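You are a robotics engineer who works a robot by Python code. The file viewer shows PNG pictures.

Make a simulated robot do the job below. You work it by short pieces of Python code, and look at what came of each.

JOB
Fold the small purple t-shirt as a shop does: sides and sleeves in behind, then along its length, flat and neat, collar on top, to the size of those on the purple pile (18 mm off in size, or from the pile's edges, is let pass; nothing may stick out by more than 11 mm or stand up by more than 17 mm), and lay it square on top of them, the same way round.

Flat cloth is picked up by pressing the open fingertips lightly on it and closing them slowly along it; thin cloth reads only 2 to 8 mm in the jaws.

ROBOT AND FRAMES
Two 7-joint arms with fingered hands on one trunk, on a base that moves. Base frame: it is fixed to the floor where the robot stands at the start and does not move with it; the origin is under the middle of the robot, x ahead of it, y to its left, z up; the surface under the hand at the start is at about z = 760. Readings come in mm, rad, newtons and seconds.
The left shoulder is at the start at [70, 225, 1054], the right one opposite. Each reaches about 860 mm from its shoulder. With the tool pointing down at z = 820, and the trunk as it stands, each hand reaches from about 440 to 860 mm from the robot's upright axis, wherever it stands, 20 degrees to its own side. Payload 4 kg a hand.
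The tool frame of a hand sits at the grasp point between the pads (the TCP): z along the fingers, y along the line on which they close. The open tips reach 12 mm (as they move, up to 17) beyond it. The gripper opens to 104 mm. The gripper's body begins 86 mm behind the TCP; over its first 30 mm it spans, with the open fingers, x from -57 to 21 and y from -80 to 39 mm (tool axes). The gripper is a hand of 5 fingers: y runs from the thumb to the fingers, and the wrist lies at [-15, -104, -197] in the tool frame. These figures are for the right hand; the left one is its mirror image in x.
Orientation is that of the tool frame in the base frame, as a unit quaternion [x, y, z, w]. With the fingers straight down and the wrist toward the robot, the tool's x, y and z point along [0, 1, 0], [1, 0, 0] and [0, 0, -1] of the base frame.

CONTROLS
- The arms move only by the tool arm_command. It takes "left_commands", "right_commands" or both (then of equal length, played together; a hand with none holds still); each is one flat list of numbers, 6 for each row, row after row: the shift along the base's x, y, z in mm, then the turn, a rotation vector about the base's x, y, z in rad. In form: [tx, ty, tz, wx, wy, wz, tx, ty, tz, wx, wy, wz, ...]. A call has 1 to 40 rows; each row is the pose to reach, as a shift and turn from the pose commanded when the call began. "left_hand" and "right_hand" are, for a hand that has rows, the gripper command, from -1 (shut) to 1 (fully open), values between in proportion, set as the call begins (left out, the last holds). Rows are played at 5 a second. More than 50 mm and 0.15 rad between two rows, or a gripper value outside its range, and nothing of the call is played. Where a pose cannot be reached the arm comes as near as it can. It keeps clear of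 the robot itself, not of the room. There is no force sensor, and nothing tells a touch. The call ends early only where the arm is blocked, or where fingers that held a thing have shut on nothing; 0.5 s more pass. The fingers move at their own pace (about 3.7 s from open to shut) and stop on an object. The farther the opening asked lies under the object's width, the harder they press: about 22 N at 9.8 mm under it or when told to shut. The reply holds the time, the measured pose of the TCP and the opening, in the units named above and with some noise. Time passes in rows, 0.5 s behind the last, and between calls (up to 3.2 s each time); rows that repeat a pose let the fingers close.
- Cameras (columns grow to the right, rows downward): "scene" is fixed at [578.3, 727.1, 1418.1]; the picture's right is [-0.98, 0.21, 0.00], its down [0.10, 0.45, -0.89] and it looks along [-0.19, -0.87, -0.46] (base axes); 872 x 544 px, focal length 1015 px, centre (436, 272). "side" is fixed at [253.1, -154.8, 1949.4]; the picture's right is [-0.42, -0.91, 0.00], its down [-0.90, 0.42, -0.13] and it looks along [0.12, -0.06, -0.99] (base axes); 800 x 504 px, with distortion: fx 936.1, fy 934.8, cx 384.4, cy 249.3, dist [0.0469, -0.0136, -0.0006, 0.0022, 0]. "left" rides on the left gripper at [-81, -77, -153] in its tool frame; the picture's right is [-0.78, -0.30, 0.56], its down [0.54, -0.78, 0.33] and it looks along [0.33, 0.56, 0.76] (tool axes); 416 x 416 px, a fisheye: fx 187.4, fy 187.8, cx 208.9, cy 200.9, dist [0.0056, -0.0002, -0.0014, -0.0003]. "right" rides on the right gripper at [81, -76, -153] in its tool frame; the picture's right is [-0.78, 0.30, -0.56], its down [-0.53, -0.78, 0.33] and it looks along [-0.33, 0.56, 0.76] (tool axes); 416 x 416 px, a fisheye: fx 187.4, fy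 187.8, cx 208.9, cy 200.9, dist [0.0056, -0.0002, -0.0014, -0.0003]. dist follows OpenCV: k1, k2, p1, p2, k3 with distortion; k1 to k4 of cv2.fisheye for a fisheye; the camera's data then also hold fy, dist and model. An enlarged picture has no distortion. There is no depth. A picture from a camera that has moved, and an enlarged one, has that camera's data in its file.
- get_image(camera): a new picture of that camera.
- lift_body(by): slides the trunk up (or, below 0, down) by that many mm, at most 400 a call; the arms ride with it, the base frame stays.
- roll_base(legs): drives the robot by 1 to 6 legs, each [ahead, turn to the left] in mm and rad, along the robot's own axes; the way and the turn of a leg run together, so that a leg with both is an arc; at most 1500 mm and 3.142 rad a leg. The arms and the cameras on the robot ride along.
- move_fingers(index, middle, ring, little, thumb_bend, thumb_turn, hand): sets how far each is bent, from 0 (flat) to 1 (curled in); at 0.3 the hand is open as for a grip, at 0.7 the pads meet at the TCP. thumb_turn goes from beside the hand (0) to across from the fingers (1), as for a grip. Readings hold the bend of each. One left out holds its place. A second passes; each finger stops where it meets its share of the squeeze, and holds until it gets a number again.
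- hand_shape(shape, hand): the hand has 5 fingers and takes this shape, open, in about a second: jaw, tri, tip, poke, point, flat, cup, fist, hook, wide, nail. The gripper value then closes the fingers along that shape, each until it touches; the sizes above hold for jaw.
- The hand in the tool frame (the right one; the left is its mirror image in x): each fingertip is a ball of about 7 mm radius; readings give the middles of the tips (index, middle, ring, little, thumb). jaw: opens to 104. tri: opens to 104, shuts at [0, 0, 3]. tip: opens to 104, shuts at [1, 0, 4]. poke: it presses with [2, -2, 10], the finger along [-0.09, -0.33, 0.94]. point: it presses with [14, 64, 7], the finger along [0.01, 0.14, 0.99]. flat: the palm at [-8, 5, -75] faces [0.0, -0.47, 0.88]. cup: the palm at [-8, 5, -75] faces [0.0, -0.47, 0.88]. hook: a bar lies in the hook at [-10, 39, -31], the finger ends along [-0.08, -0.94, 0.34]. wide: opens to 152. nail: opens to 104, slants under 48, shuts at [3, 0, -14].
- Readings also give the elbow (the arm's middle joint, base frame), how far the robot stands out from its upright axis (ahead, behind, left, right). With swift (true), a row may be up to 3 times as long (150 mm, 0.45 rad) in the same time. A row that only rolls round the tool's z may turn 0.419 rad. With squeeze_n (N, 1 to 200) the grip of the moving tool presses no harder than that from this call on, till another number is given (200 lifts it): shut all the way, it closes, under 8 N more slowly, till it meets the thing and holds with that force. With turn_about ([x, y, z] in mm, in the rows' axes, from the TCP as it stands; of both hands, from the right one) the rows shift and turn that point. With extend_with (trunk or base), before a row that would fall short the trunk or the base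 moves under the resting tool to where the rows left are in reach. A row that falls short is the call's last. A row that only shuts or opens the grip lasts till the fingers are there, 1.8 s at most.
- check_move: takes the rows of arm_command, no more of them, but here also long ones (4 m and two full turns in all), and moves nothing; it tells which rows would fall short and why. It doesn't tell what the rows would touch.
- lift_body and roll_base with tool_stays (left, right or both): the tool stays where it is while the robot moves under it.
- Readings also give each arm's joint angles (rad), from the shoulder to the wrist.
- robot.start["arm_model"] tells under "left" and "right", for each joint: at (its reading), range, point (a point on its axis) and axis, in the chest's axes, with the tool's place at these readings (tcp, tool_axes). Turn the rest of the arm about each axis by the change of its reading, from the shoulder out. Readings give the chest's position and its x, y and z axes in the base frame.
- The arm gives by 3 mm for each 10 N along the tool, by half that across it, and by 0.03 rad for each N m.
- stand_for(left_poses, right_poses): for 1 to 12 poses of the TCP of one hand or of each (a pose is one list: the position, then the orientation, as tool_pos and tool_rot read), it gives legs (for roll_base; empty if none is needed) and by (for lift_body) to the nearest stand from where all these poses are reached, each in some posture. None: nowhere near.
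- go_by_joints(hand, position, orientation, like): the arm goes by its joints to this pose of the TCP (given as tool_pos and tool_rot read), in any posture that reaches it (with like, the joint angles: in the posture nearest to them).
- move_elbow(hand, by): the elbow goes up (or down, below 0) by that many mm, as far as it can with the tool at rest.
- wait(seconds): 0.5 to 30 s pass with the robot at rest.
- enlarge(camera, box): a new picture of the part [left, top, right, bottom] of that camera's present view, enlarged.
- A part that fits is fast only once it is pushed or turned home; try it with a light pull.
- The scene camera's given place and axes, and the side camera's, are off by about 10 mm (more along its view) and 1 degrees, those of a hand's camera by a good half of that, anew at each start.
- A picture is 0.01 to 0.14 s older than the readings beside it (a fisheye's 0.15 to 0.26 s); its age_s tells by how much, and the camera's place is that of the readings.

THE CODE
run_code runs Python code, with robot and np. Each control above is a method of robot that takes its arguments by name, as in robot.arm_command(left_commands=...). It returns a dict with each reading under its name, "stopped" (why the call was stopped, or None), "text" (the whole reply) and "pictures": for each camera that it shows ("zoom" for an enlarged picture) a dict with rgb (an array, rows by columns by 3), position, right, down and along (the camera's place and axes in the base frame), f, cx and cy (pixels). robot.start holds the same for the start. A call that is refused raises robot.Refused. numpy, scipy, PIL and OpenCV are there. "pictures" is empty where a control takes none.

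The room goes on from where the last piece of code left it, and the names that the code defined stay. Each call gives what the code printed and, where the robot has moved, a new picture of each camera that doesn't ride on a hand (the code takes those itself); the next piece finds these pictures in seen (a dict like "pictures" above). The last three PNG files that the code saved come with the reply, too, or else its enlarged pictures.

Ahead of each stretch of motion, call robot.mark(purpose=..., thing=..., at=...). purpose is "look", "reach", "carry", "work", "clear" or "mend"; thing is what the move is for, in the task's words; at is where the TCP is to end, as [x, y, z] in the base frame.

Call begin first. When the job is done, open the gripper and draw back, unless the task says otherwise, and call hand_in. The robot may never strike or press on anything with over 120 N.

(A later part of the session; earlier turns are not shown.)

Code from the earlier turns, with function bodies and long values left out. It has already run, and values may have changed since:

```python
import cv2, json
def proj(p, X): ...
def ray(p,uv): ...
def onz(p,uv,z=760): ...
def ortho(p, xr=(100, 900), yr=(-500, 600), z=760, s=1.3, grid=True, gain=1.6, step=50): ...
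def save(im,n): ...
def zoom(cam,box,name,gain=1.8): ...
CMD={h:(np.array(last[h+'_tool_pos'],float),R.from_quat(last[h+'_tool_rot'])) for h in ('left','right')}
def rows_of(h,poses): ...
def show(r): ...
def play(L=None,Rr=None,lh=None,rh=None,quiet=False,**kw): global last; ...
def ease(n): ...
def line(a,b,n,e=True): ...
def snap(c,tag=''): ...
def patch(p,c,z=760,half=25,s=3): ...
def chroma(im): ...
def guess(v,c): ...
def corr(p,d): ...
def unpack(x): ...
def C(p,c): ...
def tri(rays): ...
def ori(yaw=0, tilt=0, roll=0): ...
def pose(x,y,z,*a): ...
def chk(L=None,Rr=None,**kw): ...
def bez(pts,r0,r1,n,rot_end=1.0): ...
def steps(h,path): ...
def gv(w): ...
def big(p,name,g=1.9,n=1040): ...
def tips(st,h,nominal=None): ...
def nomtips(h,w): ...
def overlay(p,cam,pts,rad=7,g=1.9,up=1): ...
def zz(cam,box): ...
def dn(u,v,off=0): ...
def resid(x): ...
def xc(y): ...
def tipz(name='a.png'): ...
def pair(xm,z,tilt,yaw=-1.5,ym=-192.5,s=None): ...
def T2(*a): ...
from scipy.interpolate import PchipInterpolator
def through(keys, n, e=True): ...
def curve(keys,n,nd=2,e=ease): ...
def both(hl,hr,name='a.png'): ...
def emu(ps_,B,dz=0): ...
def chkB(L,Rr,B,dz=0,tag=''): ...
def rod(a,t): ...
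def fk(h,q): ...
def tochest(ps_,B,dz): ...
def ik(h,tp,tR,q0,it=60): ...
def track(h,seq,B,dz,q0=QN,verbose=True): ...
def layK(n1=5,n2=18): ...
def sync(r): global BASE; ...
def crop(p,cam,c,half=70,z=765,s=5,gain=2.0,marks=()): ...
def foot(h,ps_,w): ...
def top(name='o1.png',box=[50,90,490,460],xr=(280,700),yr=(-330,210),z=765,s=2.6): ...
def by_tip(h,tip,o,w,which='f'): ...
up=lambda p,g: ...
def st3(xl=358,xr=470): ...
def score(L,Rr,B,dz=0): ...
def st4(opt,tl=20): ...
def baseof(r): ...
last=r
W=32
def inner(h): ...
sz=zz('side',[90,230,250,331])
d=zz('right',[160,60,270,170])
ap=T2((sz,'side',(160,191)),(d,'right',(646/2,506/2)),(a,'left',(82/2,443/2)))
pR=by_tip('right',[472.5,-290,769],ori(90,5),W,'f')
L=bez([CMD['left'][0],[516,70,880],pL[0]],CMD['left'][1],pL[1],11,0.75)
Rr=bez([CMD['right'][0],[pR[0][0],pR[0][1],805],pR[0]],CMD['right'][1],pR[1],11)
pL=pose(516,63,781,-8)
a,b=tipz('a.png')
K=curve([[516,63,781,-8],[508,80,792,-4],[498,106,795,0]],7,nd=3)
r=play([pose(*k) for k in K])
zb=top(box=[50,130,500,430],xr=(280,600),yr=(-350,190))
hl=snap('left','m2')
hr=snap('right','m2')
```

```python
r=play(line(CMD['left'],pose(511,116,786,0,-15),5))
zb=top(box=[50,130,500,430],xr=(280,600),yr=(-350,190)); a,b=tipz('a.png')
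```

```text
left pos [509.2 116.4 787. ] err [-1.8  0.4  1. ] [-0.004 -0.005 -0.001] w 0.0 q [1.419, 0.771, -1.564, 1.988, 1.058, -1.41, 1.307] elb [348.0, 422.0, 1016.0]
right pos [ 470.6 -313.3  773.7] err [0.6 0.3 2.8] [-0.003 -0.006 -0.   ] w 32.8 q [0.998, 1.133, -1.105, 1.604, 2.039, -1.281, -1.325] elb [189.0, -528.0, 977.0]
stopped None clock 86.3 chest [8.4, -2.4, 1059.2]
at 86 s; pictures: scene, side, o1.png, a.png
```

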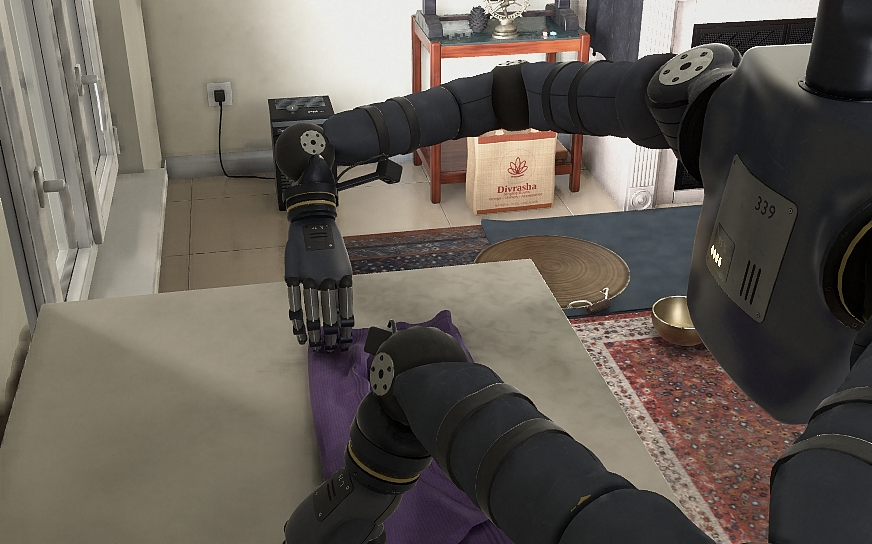

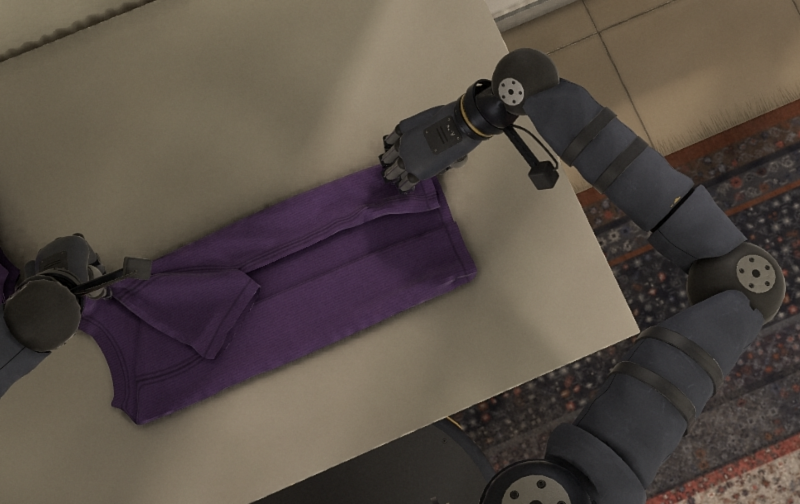

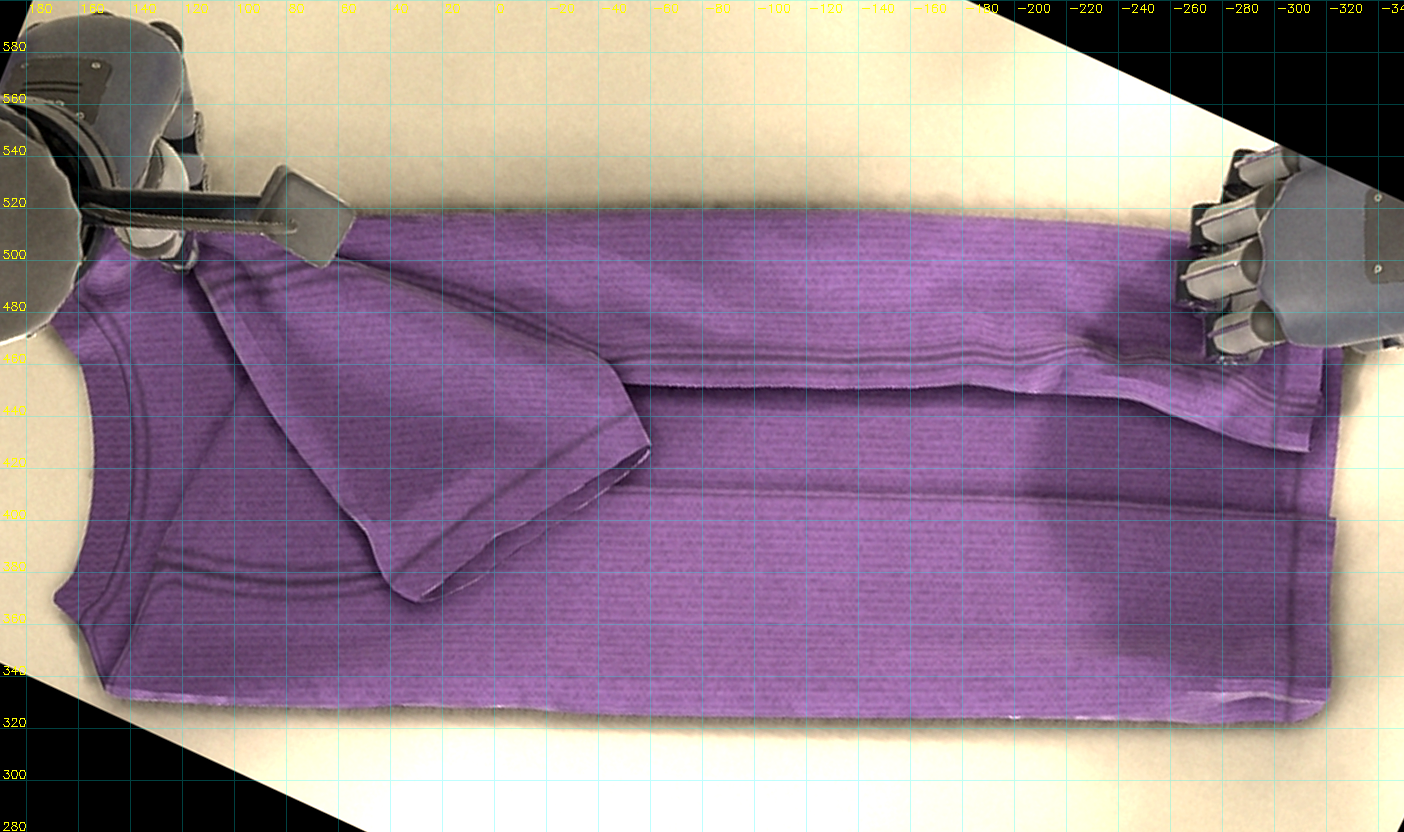

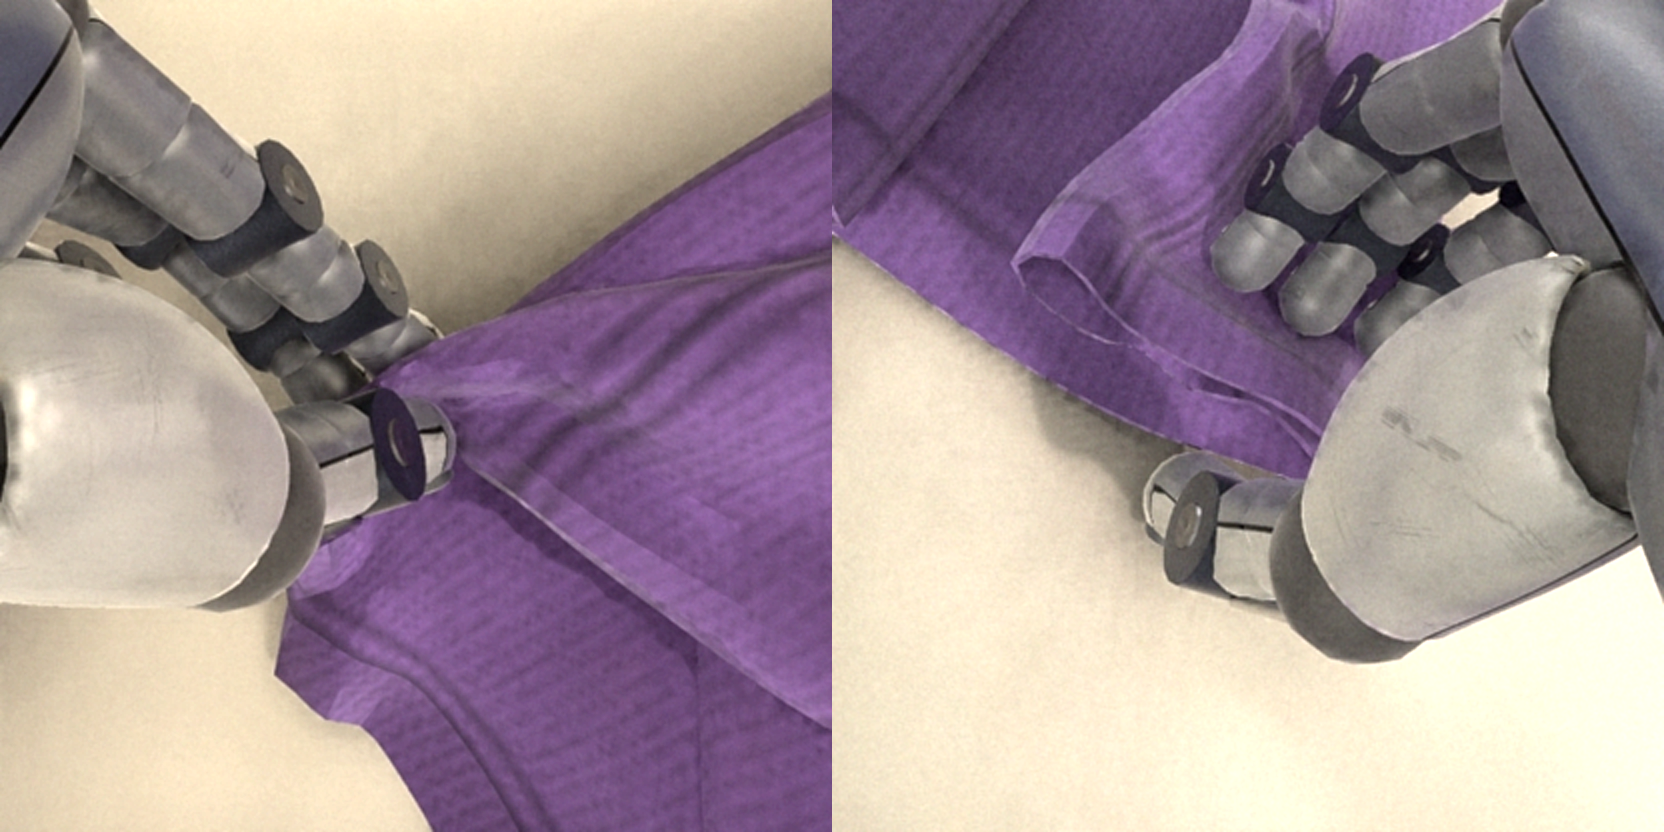

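```python
L=[]
for i in range(1,8):
    w=min(32,5.6*i); L.append(by_tip('left',[501+1.6*max(0,i-1),115,784.5-0.3*i],ori(0,-15),w,'t'))
print(np.round([p for p,_ in L],1))
L+=bez([L[-1][0],L[-1][0]+[3,0,45],[500,135,865]],L[-1][1],ori(-35,-3),7)
print(steps('left',L))
robot.mark(purpose='clear',thing='purple t-shirt, far shoulder',at=[500,135,865])
r=play(L,lh=gv(32))
zb=top(box=[50,130,500,430],xr=(280,600),yr=(-350,190)); a=zz('left',[150,110,330,290]); d=zz('right',[160,40,280,160]); save(np.hstack([up(a,2.3),up(d,2.3)]),'a.png')
```

```text
[[511.5 115.  784.3]
 [515.8 115.  783.3]
 [520.1 115.  782.2]
 [524.4 115.  781.2]
 [528.7 115.  780.2]
 [532.2 115.  779.4]
 [533.8 115.  779.1]]
(np.float64(17.8), 0.118)
left pos [498.8 135.6 865.9] err [-1.2  0.6  0.9] [-0.006 -0.003 -0.004] w 31.6 q [1.499, 1.021, -1.463, 2.147, 1.23, -1.127, 0.625] elb [292.0, 480.0, 1044.0]
right pos [ 470.2 -312.7  773. ] err [0.2 0.9 2.1] [-0.001 -0.006 -0.002] w 28.5 q [0.993, 1.133, -1.105, 1.602, 2.04, -1.278, -1.33] elb [189.0, -528.0, 978.0]
stopped None clock 89.7 chest [8.5, -2.2, 1060.8]
at 90 s; pictures: scene, side, o1.png, a.png
```

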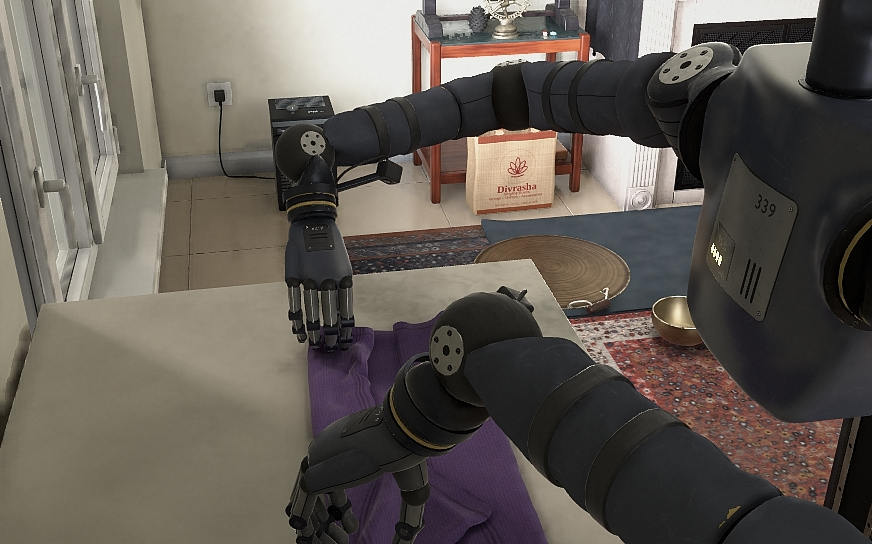

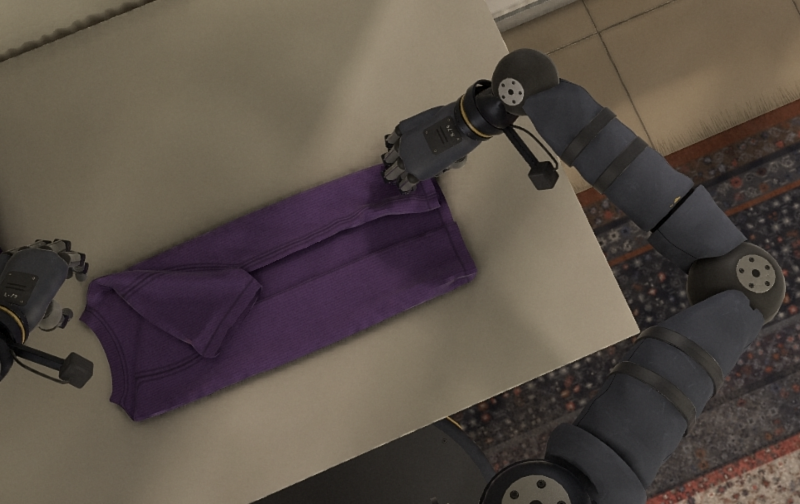

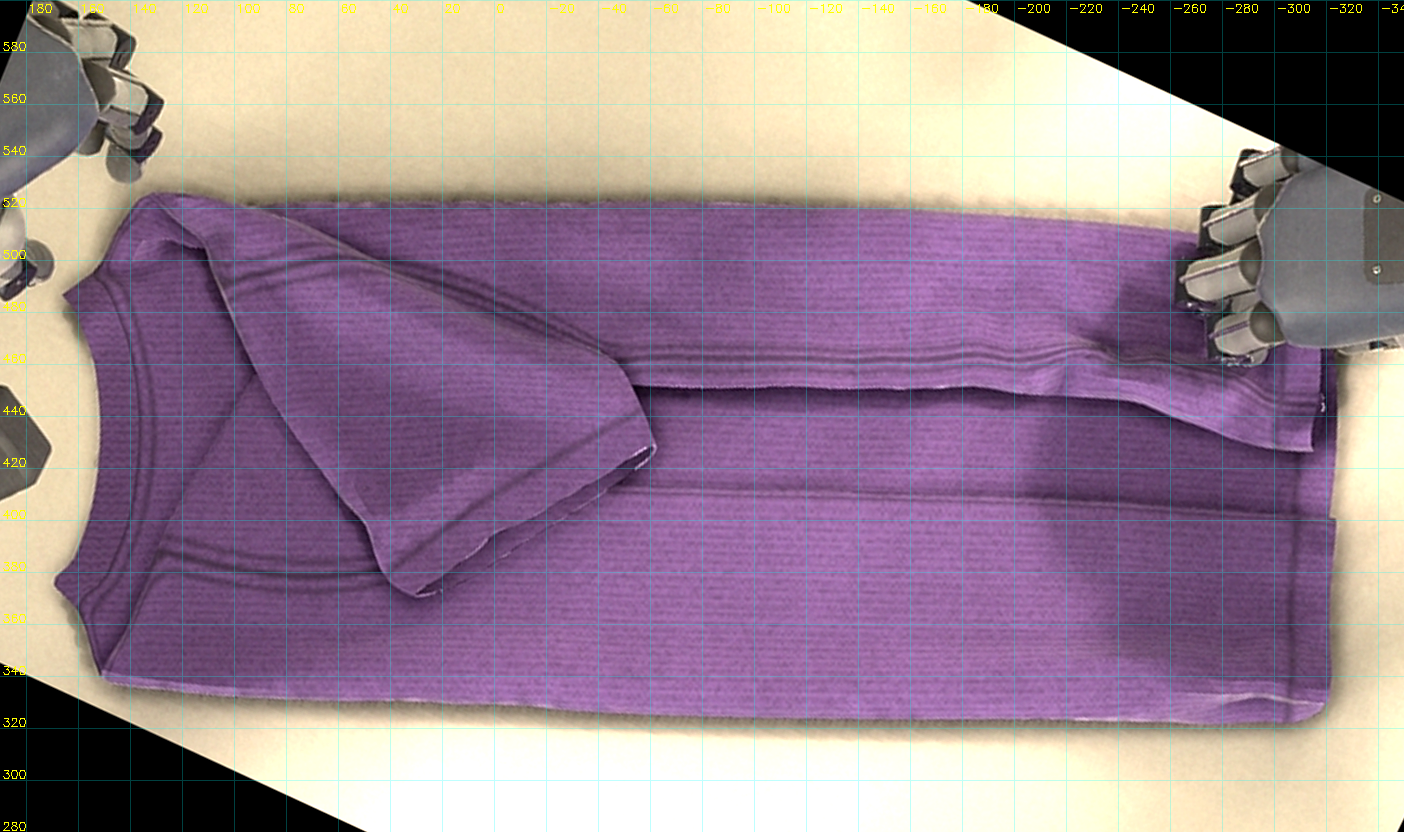

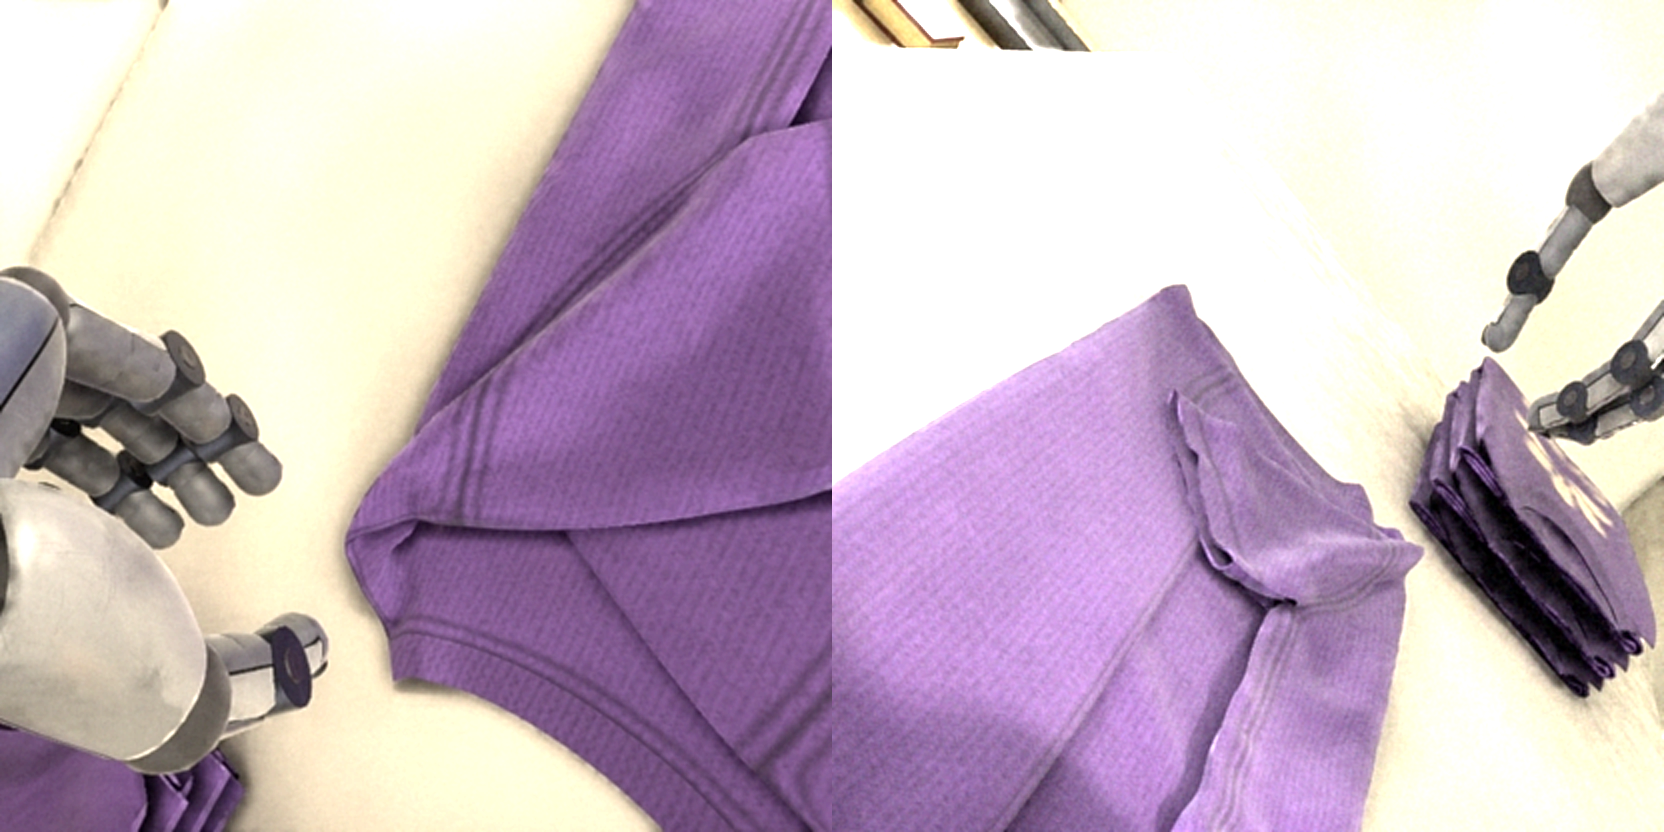

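```python
sz=zz('side',[70,240,290,378]); save(np.clip(sz['rgb']*2.8,0,255).astype(np.uint8),'z2.png')
def sweep(views,xr,yr,zs,s=2,win=15):
    # plane sweep on band-passed luminance
    def feat_(im):
        g=np.log(im.astype(np.float32).sum(2)+20); return cv2.GaussianBlur(g,(0,0),1.2*s/2)-cv2.GaussianBlur(g,(0,0),5*s/2)
    best=None; S=[]
    k=int(win*s)|1
    for z in zs:
        f=[feat_(ortho(C(p,c),xr=xr,yr=yr,z=z,s=s,grid=False,gain=1)) for p,c in views]; sc=0
        bl=lambda x:cv2.GaussianBlur(x,(0,0),win*s/3)
        for i in range(len(f)):
            for j in range(i): sc=sc+bl(f[i]*f[j])/np.sqrt(bl(f[i]**2)*bl(f[j]**2)+1e-9)
        S.append(sc/(len(f)*(len(f)-1)/2))
    S=np.array(S); return np.array(zs)[S.argmax(0)],S.max(0)
def hshow(H,Q,xr,yr,z0,z1,name,s=2,thr=0.5,step=20):
    im=cv2.applyColorMap(np.clip((H-z0)/(z1-z0)*255,0,255).astype(np.uint8),cv2.COLORMAP_TURBO)[...,::-1].copy(); im[Q<thr]//=4
    im=cv2.resize(im,None,fx=2,fy=2,interpolation=cv2.INTER_NEAREST)
    for x in range(xr[0]+10,xr[1],step):
        for y in range(yr[0]+10,yr[1],step):
            i=int((xr[1]-x)*s); j=int((yr[1]-y)*s)
            if Q[i,j]>thr: cv2.putText(im,'%d'%(H[i,j]-760),(2*j-8,2*i+5),0,0.5,(255,255,255),1)
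    for x in range(xr[0]+10,xr[1],step): cv2.putText(im,str(x),(0,int((xr[1]-x)*s*2)+4),0,0.4,(255,255,0),1)
    for y in range(yr[0]+10,yr[1],step): cv2.putText(im,str(y),(int((yr[1]-y)*s*2)-10,10),0,0.4,(255,255,0),1)
    save(im,name)
a2=zz('left',[190,80,370,260])
H,Q=sweep([(sz,'side'),(a2,'left')],(320,540),(-90,180),np.arange(756,800,1.0))
hshow(H,Q,(320,540),(-90,180),760,795,'h.png')
```

```text
at 90 s; pictures: z2.png, h.png
```

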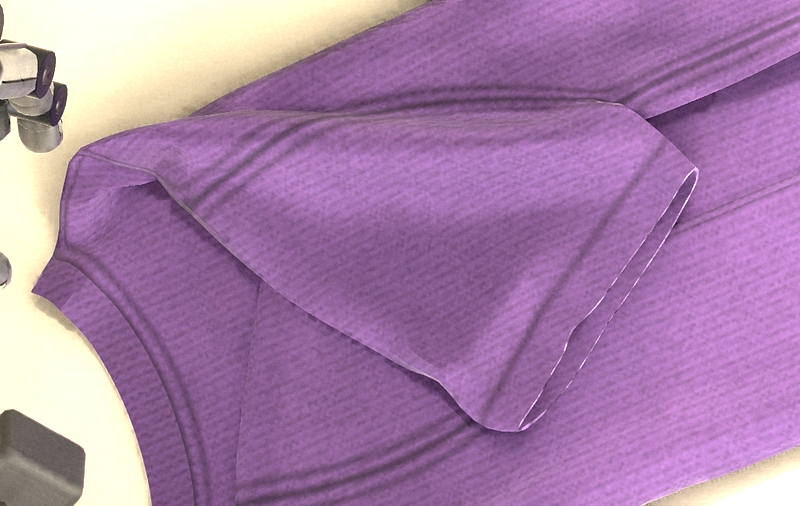

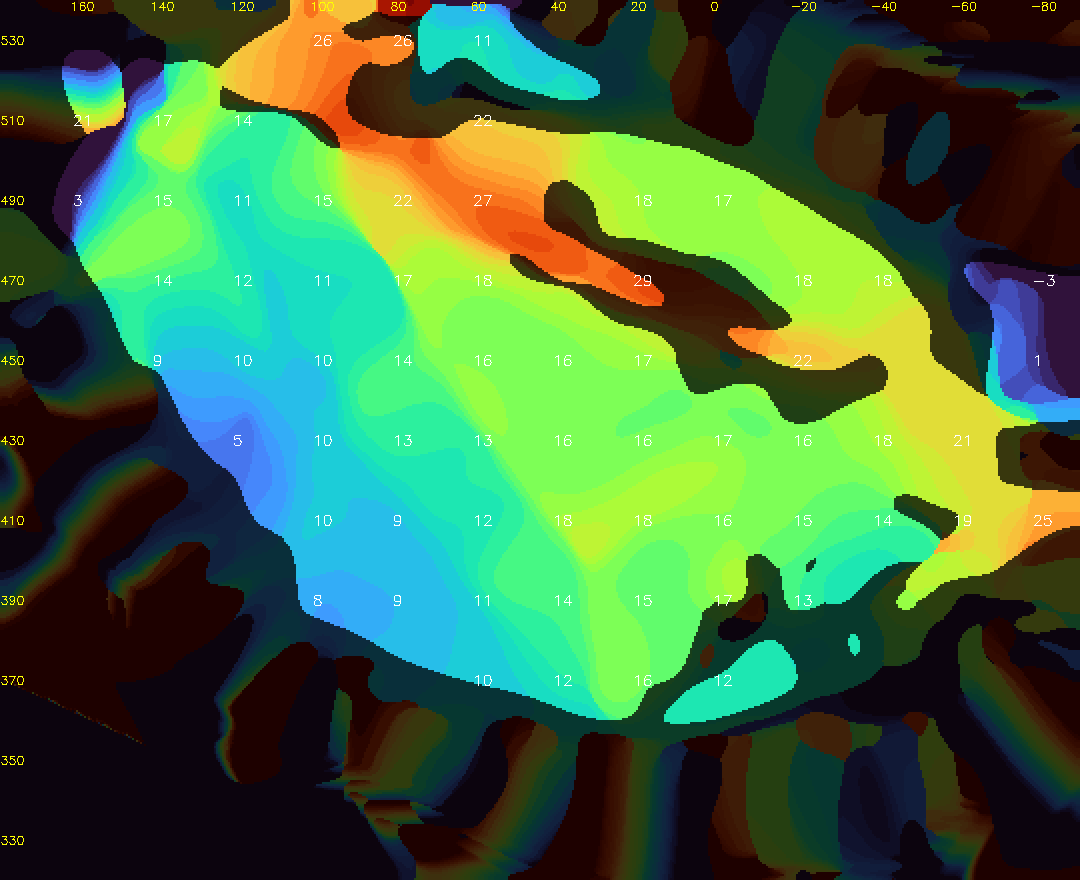

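```python
hovL=by_tip('left',[356,-283.5,790],ori(-90,-5),W,'t')
L=bez([CMD['left'][0],[360,0,900],[350,-300,880],hovL[0]],CMD['left'][1],hovL[1],16,0.6)
print(steps('left',L),hovL[0]); t=chk(L)
if t.startswith('every'):
    robot.mark(purpose='reach',thing='purple t-shirt, near hem corner',at=[356,-307,772])
    r=play(L); a,b=tipz('a.png')
    save(np.hstack([crop(a,'left',(360,-300),z=769,s=5,marks=foot('left',hovL,32)),crop(b,'right',(470,-300),z=768,s=5,gain=2.0,marks=foot('right',CMD['right'],32))]),'b.png')
    print(r['right_fingertips'])
```

```text
(np.float64(40.6), 0.128) [ 356.         -306.95537255  790.75861635]
every row is in reach
left fingertips at the last pose, as now bent (base frame): [[349.0, -330.0, 785.0], [366.0, -330.0, 785.0], [382.0, -330.0, 789.0], [398.0, -333.0, 801.0], [355.0, -283.0, 790.0]]
left pos [ 354.2 -307.3  791.1] err [-1.8 -0.3  0.3] [-0.003  0.004 -0.002] w 31.6 q [1.4, -0.291, -1.616, 1.349, 1.335, -0.981, 0.148] elb [389.0, 90.0, 1004.0]
right pos [ 470.2 -313.   773.3] err [0.2 0.6 2.4] [-0.001 -0.006 -0.   ] w 25.7 q [0.991, 1.131, -1.107, 1.6, 2.04, -1.274, -1.333] elb [189.0, -528.0, 980.0]
stopped None clock 93.3 chest [8.4, -2.5, 1063.2]
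[[6.5, 20.0, 3.7], [-10.8, 21.2, 4.2], [-27.1, 15.0, -0.4], [-41.9, 17.6, -12.1], [0.5, -20.1, 2.2]]
at 93 s; pictures: scene, side, a.png, b.png
```

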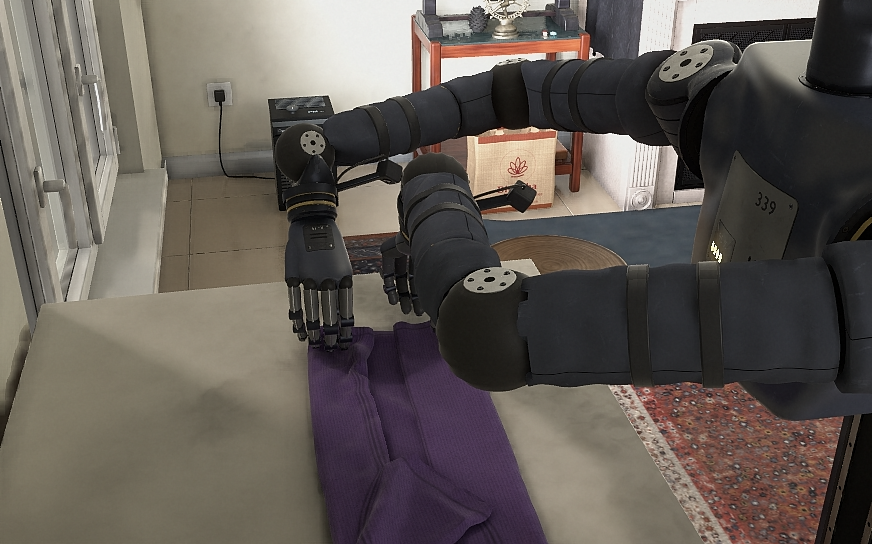

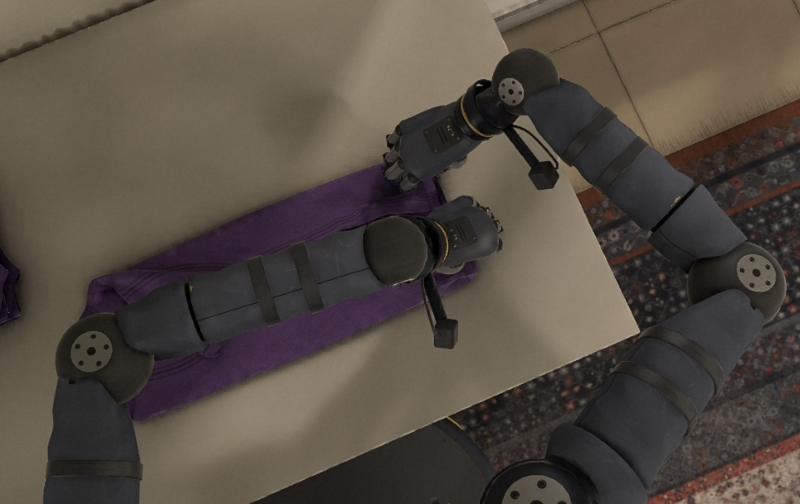

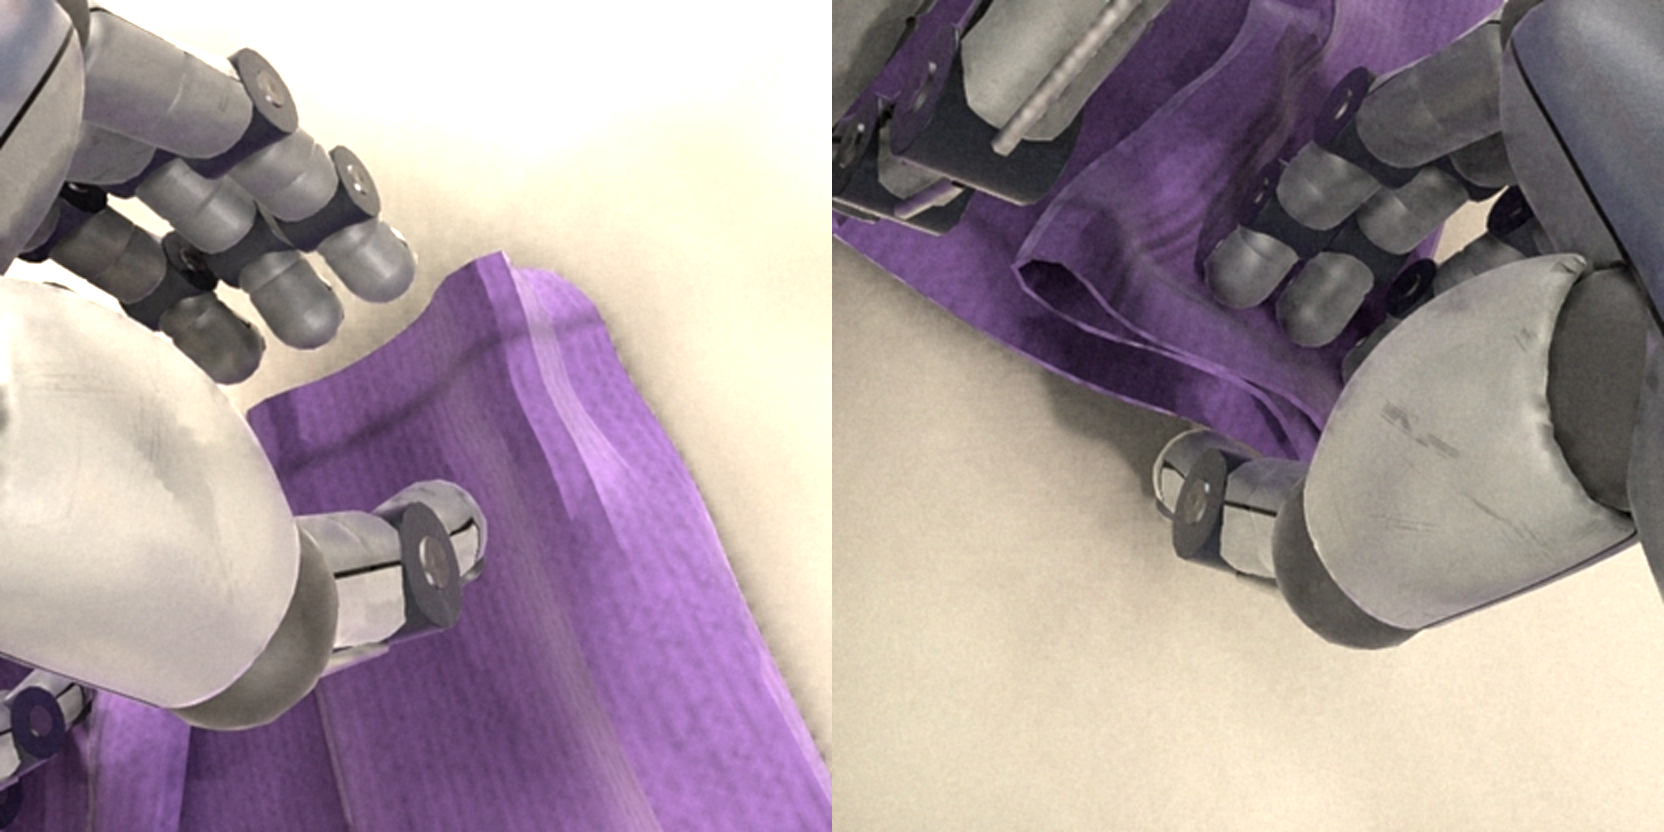

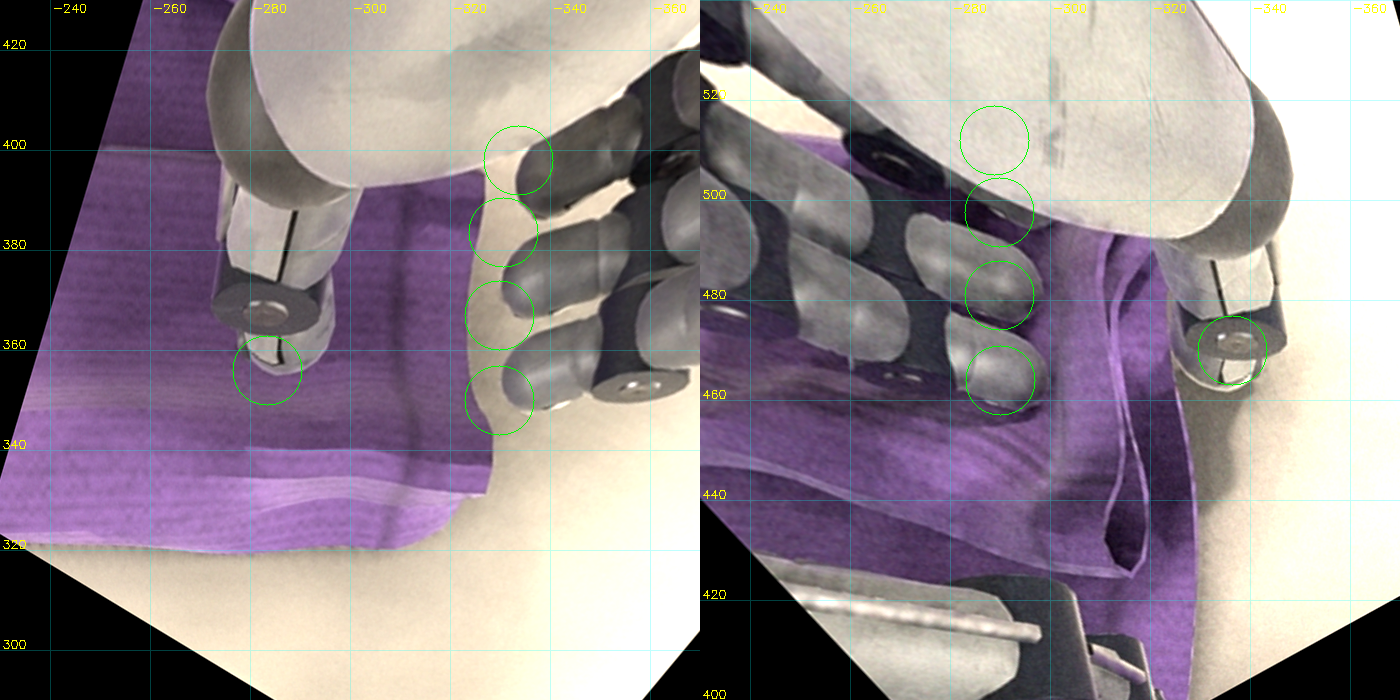

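```python
pL=by_tip('left',[357,-284,769],ori(-90,-2),32,'t')
r=play(line(CMD['left'],pL,4))
wR=last['right_gripper_width']; tipR=CMD['right'][0]+CMD['right'][1].apply((nomtips('right',wR)[0]+nomtips('right',wR)[1])/2); print(wR,tipR)
L=[];Rr=[]
for i in range(1,8):
    wl=max(3,32-5.6*i); wr=max(3,wR-5.6*i); u=min(1,i/5)
    L.append(by_tip('left',[357,-284,769],ori(-90,-2-6*u),wl,'t')); Rr.append(by_tip('right',tipR,ori(90,5+5*u),wr,'f'))
r=play(L,Rr,lh=-1,rh=-1)
for h in('left','right'): print(r[h+'_fingertips'])
a,b=tipz('a.png'); hl=snap('left','g3'); hr=snap('right','g3'); both(hl,hr,'b.png')
```

```text
left pos [ 354.8 -307.3  773.9] err [-2.2  0.1  2.9] [-0.001  0.004  0.   ] w 32.0 q [1.325, -0.26, -1.6, 1.375, 1.253, -0.953, 0.145] elb [388.0, 100.0, 978.0]
right pos [ 470.1 -313.   773.3] err [0.1 0.6 2.4] [-0.001 -0.008 -0.002] w 25.7 q [0.995, 1.133, -1.105, 1.602, 2.042, -1.278, -1.328] elb [189.0, -528.0, 977.0]
stopped None clock 94.6 chest [8.2, -2.3, 1059.7]
25.7 [ 472.5        -293.1380133   768.72545941]
left pos [ 355.5 -293.5  773.8] err [-1.5 -0.4  3.3] [-0.002  0.002  0.004] w 0.0 q [1.356, -0.283, -1.604, 1.351, 1.3, -1.049, 0.138] elb [388.0, 93.0, 988.0]
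right pos [ 469.3 -302.   772.4] err [-0.7  0.5  1.4] [-0.    -0.004 -0.   ] w 9.4 q [0.955, 1.126, -1.08, 1.581, 2.122, -1.262, -1.382] elb [187.0, -527.0, 971.0]
stopped None clock 96.5 chest [8.3, -2.3, 1059.6]
[[-3.9, 3.9, 4.5], [12.6, 4.0, 5.7], [26.9, 0.6, 0.5], [42.0, 1.9, -11.8], [1.5, -11.7, 5.0]]
[[5.9, 12.0, 4.4], [-11.1, 10.8, 3.0], [-26.8, 7.1, 0.0], [-42.7, 9.1, -12.2], [0.6, -2.4, 0.1]]
at 97 s; pictures: scene, side, a.png, b.png
```

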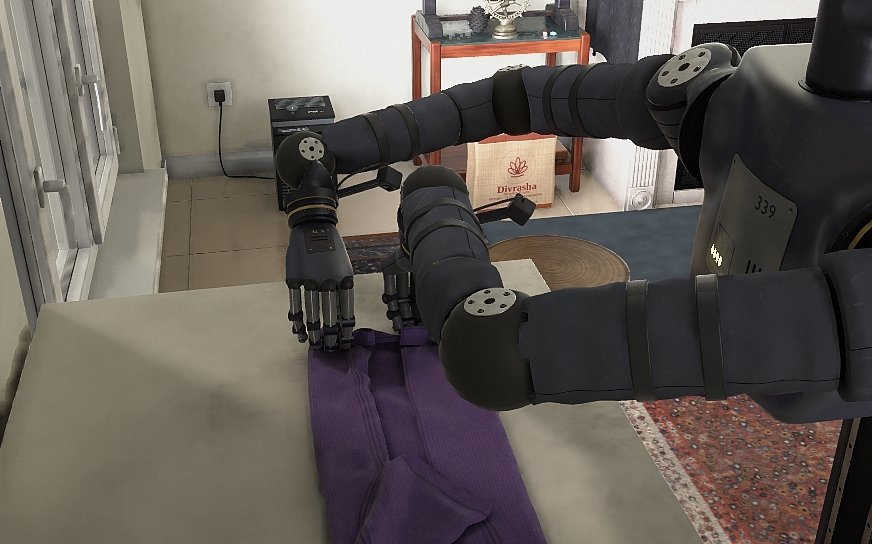

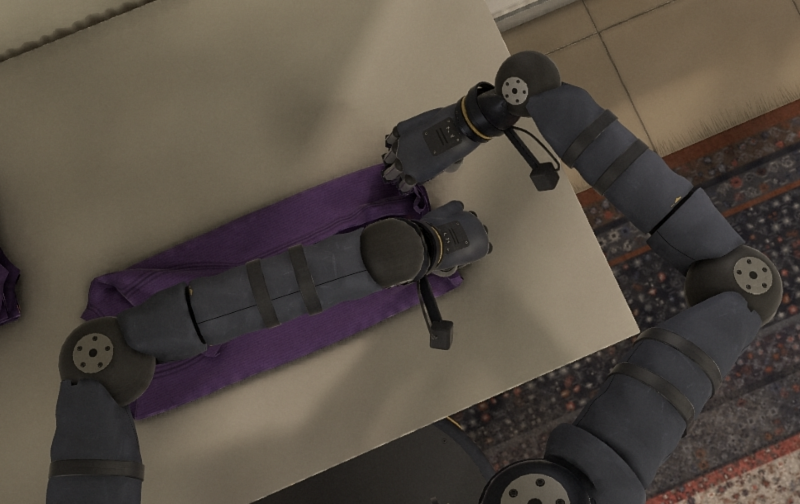

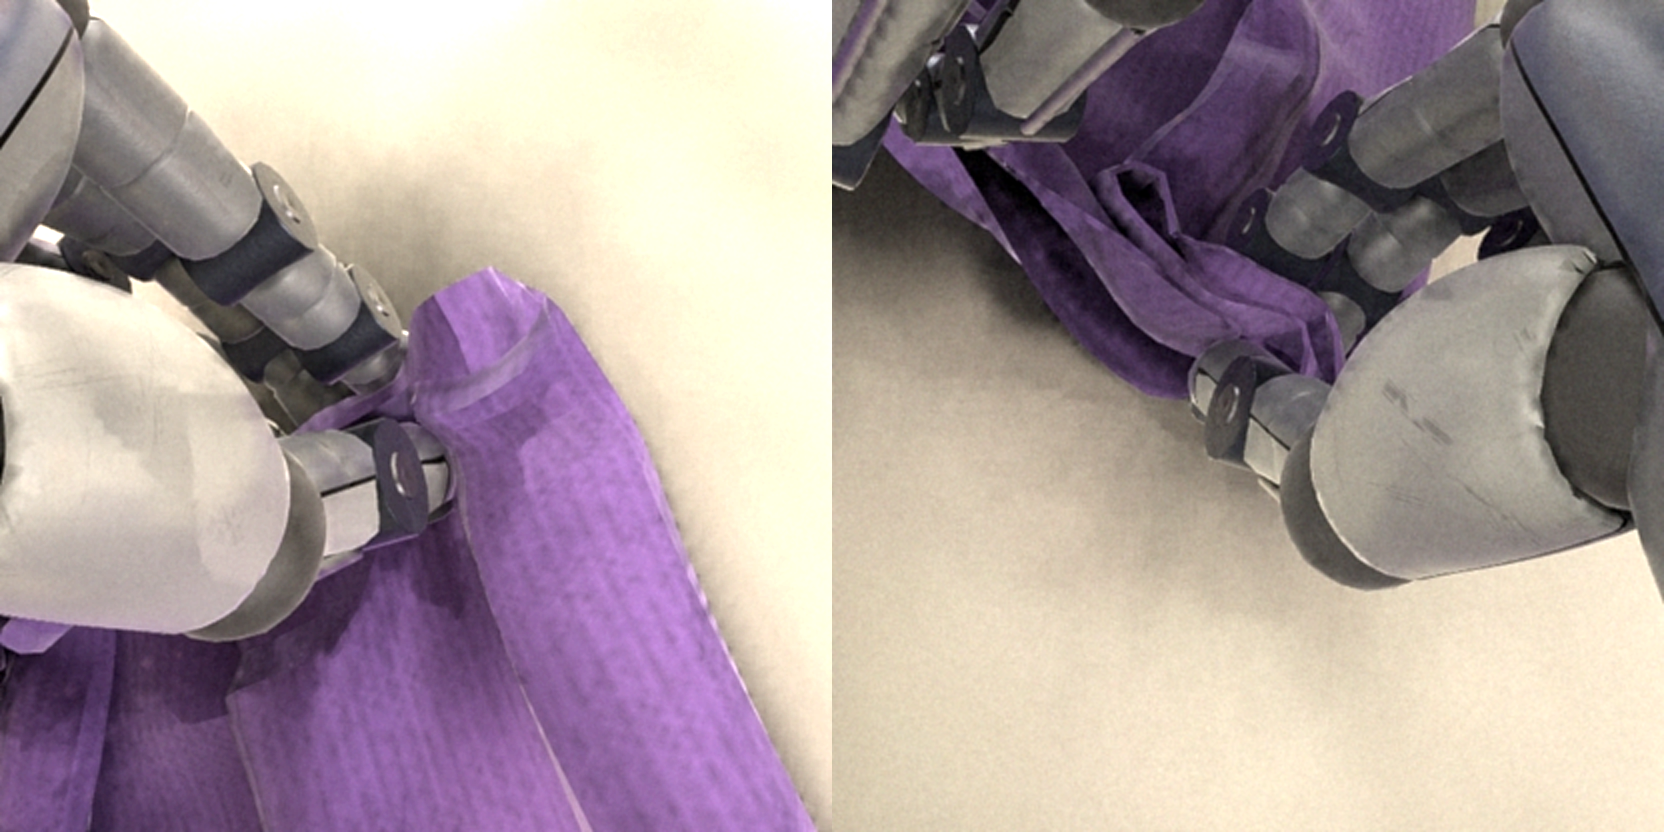

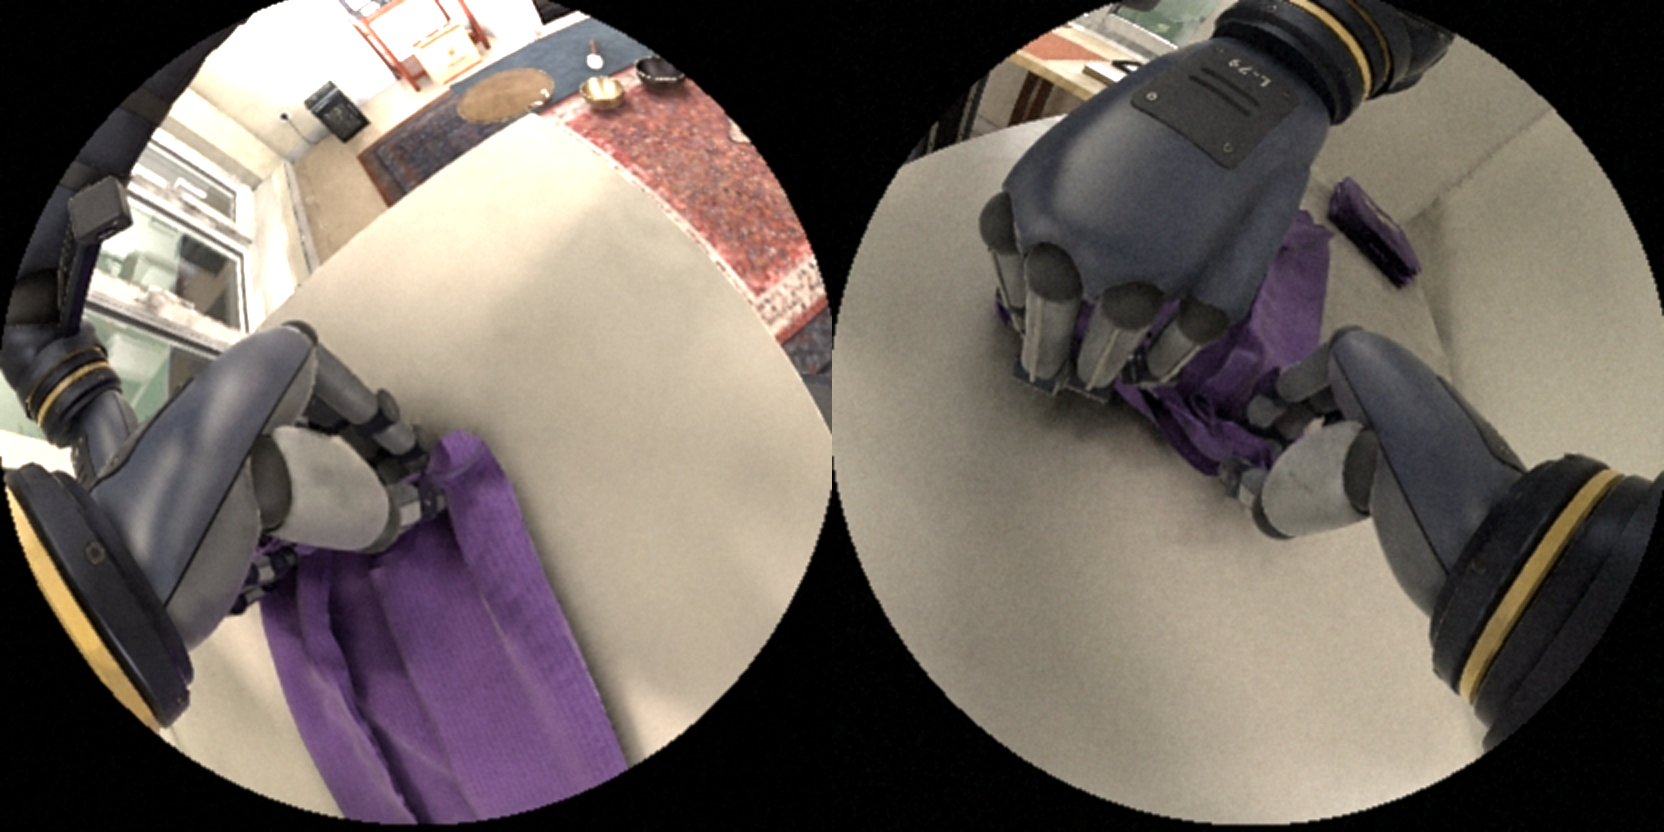

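```python
robot.mark(purpose='work',thing='purple t-shirt: fold along its length, hem to the shoulders',at=[373,130,799])
keys=np.array([[-293,772],[-278,805],[-240,855],[-160,930],[-78,962],[-10,935],[55,880],[105,825],[130,799]],float)
sK=np.r_[0,np.cumsum(np.linalg.norm(np.diff(keys,axis=0),axis=1))]; sK/=sK[-1]; fK=PchipInterpolator(sK,keys)
def hem(u):
    y,z=fK(u); th=np.pi*u; tl=-8+33*u
    return pose(357+16*u,y,z,-90-1.5*u,tl), pose(470+16*u,y-9*np.cos(th)-3*u,z+7*np.sin(th),90-1.5*u,10-35*u)
U=np.linspace(0,1,21)[1:]; chk([hem(u)[0] for u in U],[hem(u)[1] for u in U])
u1=0.17; U=u1*ease(6)
r=play([hem(u)[0] for u in U],[hem(u)[1] for u in U])
for h in('left','right'): print(r[h+'_fingertips'])
a,b=tipz('a.png'); hl=snap('left','g3'); hr=snap('right','g3'); both(hl,hr,'b.png')
c=zz('scene',[270,230,570,417]); save(np.clip(c['rgb']*2.0,0,255).astype(np.uint8),'z1.png')
```

```text
every row is in reach
left fingertips at the last pose, as now bent (base frame): [[366.0, 124.0, 797.0], [384.0, 124.0, 797.0], [399.0, 128.0, 800.0], [414.0, 132.0, 811.0], [372.0, 139.0, 791.0]]
right fingertips at the last pose, as now bent (base frame): [[480.0, 144.0, 791.0], [498.0, 144.0, 792.0], [513.0, 141.0, 797.0], [529.0, 147.0, 807.0], [485.0, 133.0, 800.0]]
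left pos [ 358.5 -241.3  853.2] err [-1.2  0.6  0.4] [-0.002  0.004 -0.001] w 0.0 q [1.492, -0.061, -1.524, 1.658, 1.377, -1.035, 0.218] elb [415.0, 163.0, 1033.0]
right pos [ 472.7 -249.6  856.3] err [-0.   0.6 -0.1] [0.003 0.    0.002] w 4.3 q [1.147, 1.058, -1.063, 1.747, 1.995, -1.337, -1.018] elb [219.0, -518.0, 994.0]
stopped None clock 98.7 chest [8.7, -2.9, 1062.8]
[[-5.9, 4.7, 5.0], [12.7, 4.2, 4.2], [26.9, 0.6, 0.0], [42.0, 1.9, -11.8], [-2.0, -11.0, 4.4]]
[[2.8, 12.2, 3.8], [-11.0, 9.0, 3.6], [-27.6, 3.2, 0.0], [-43.1, 5.8, -12.4], [-1.1, -2.8, 0.9]]
at 99 s; pictures: scene, side, a.png, b.png, z1.png
```

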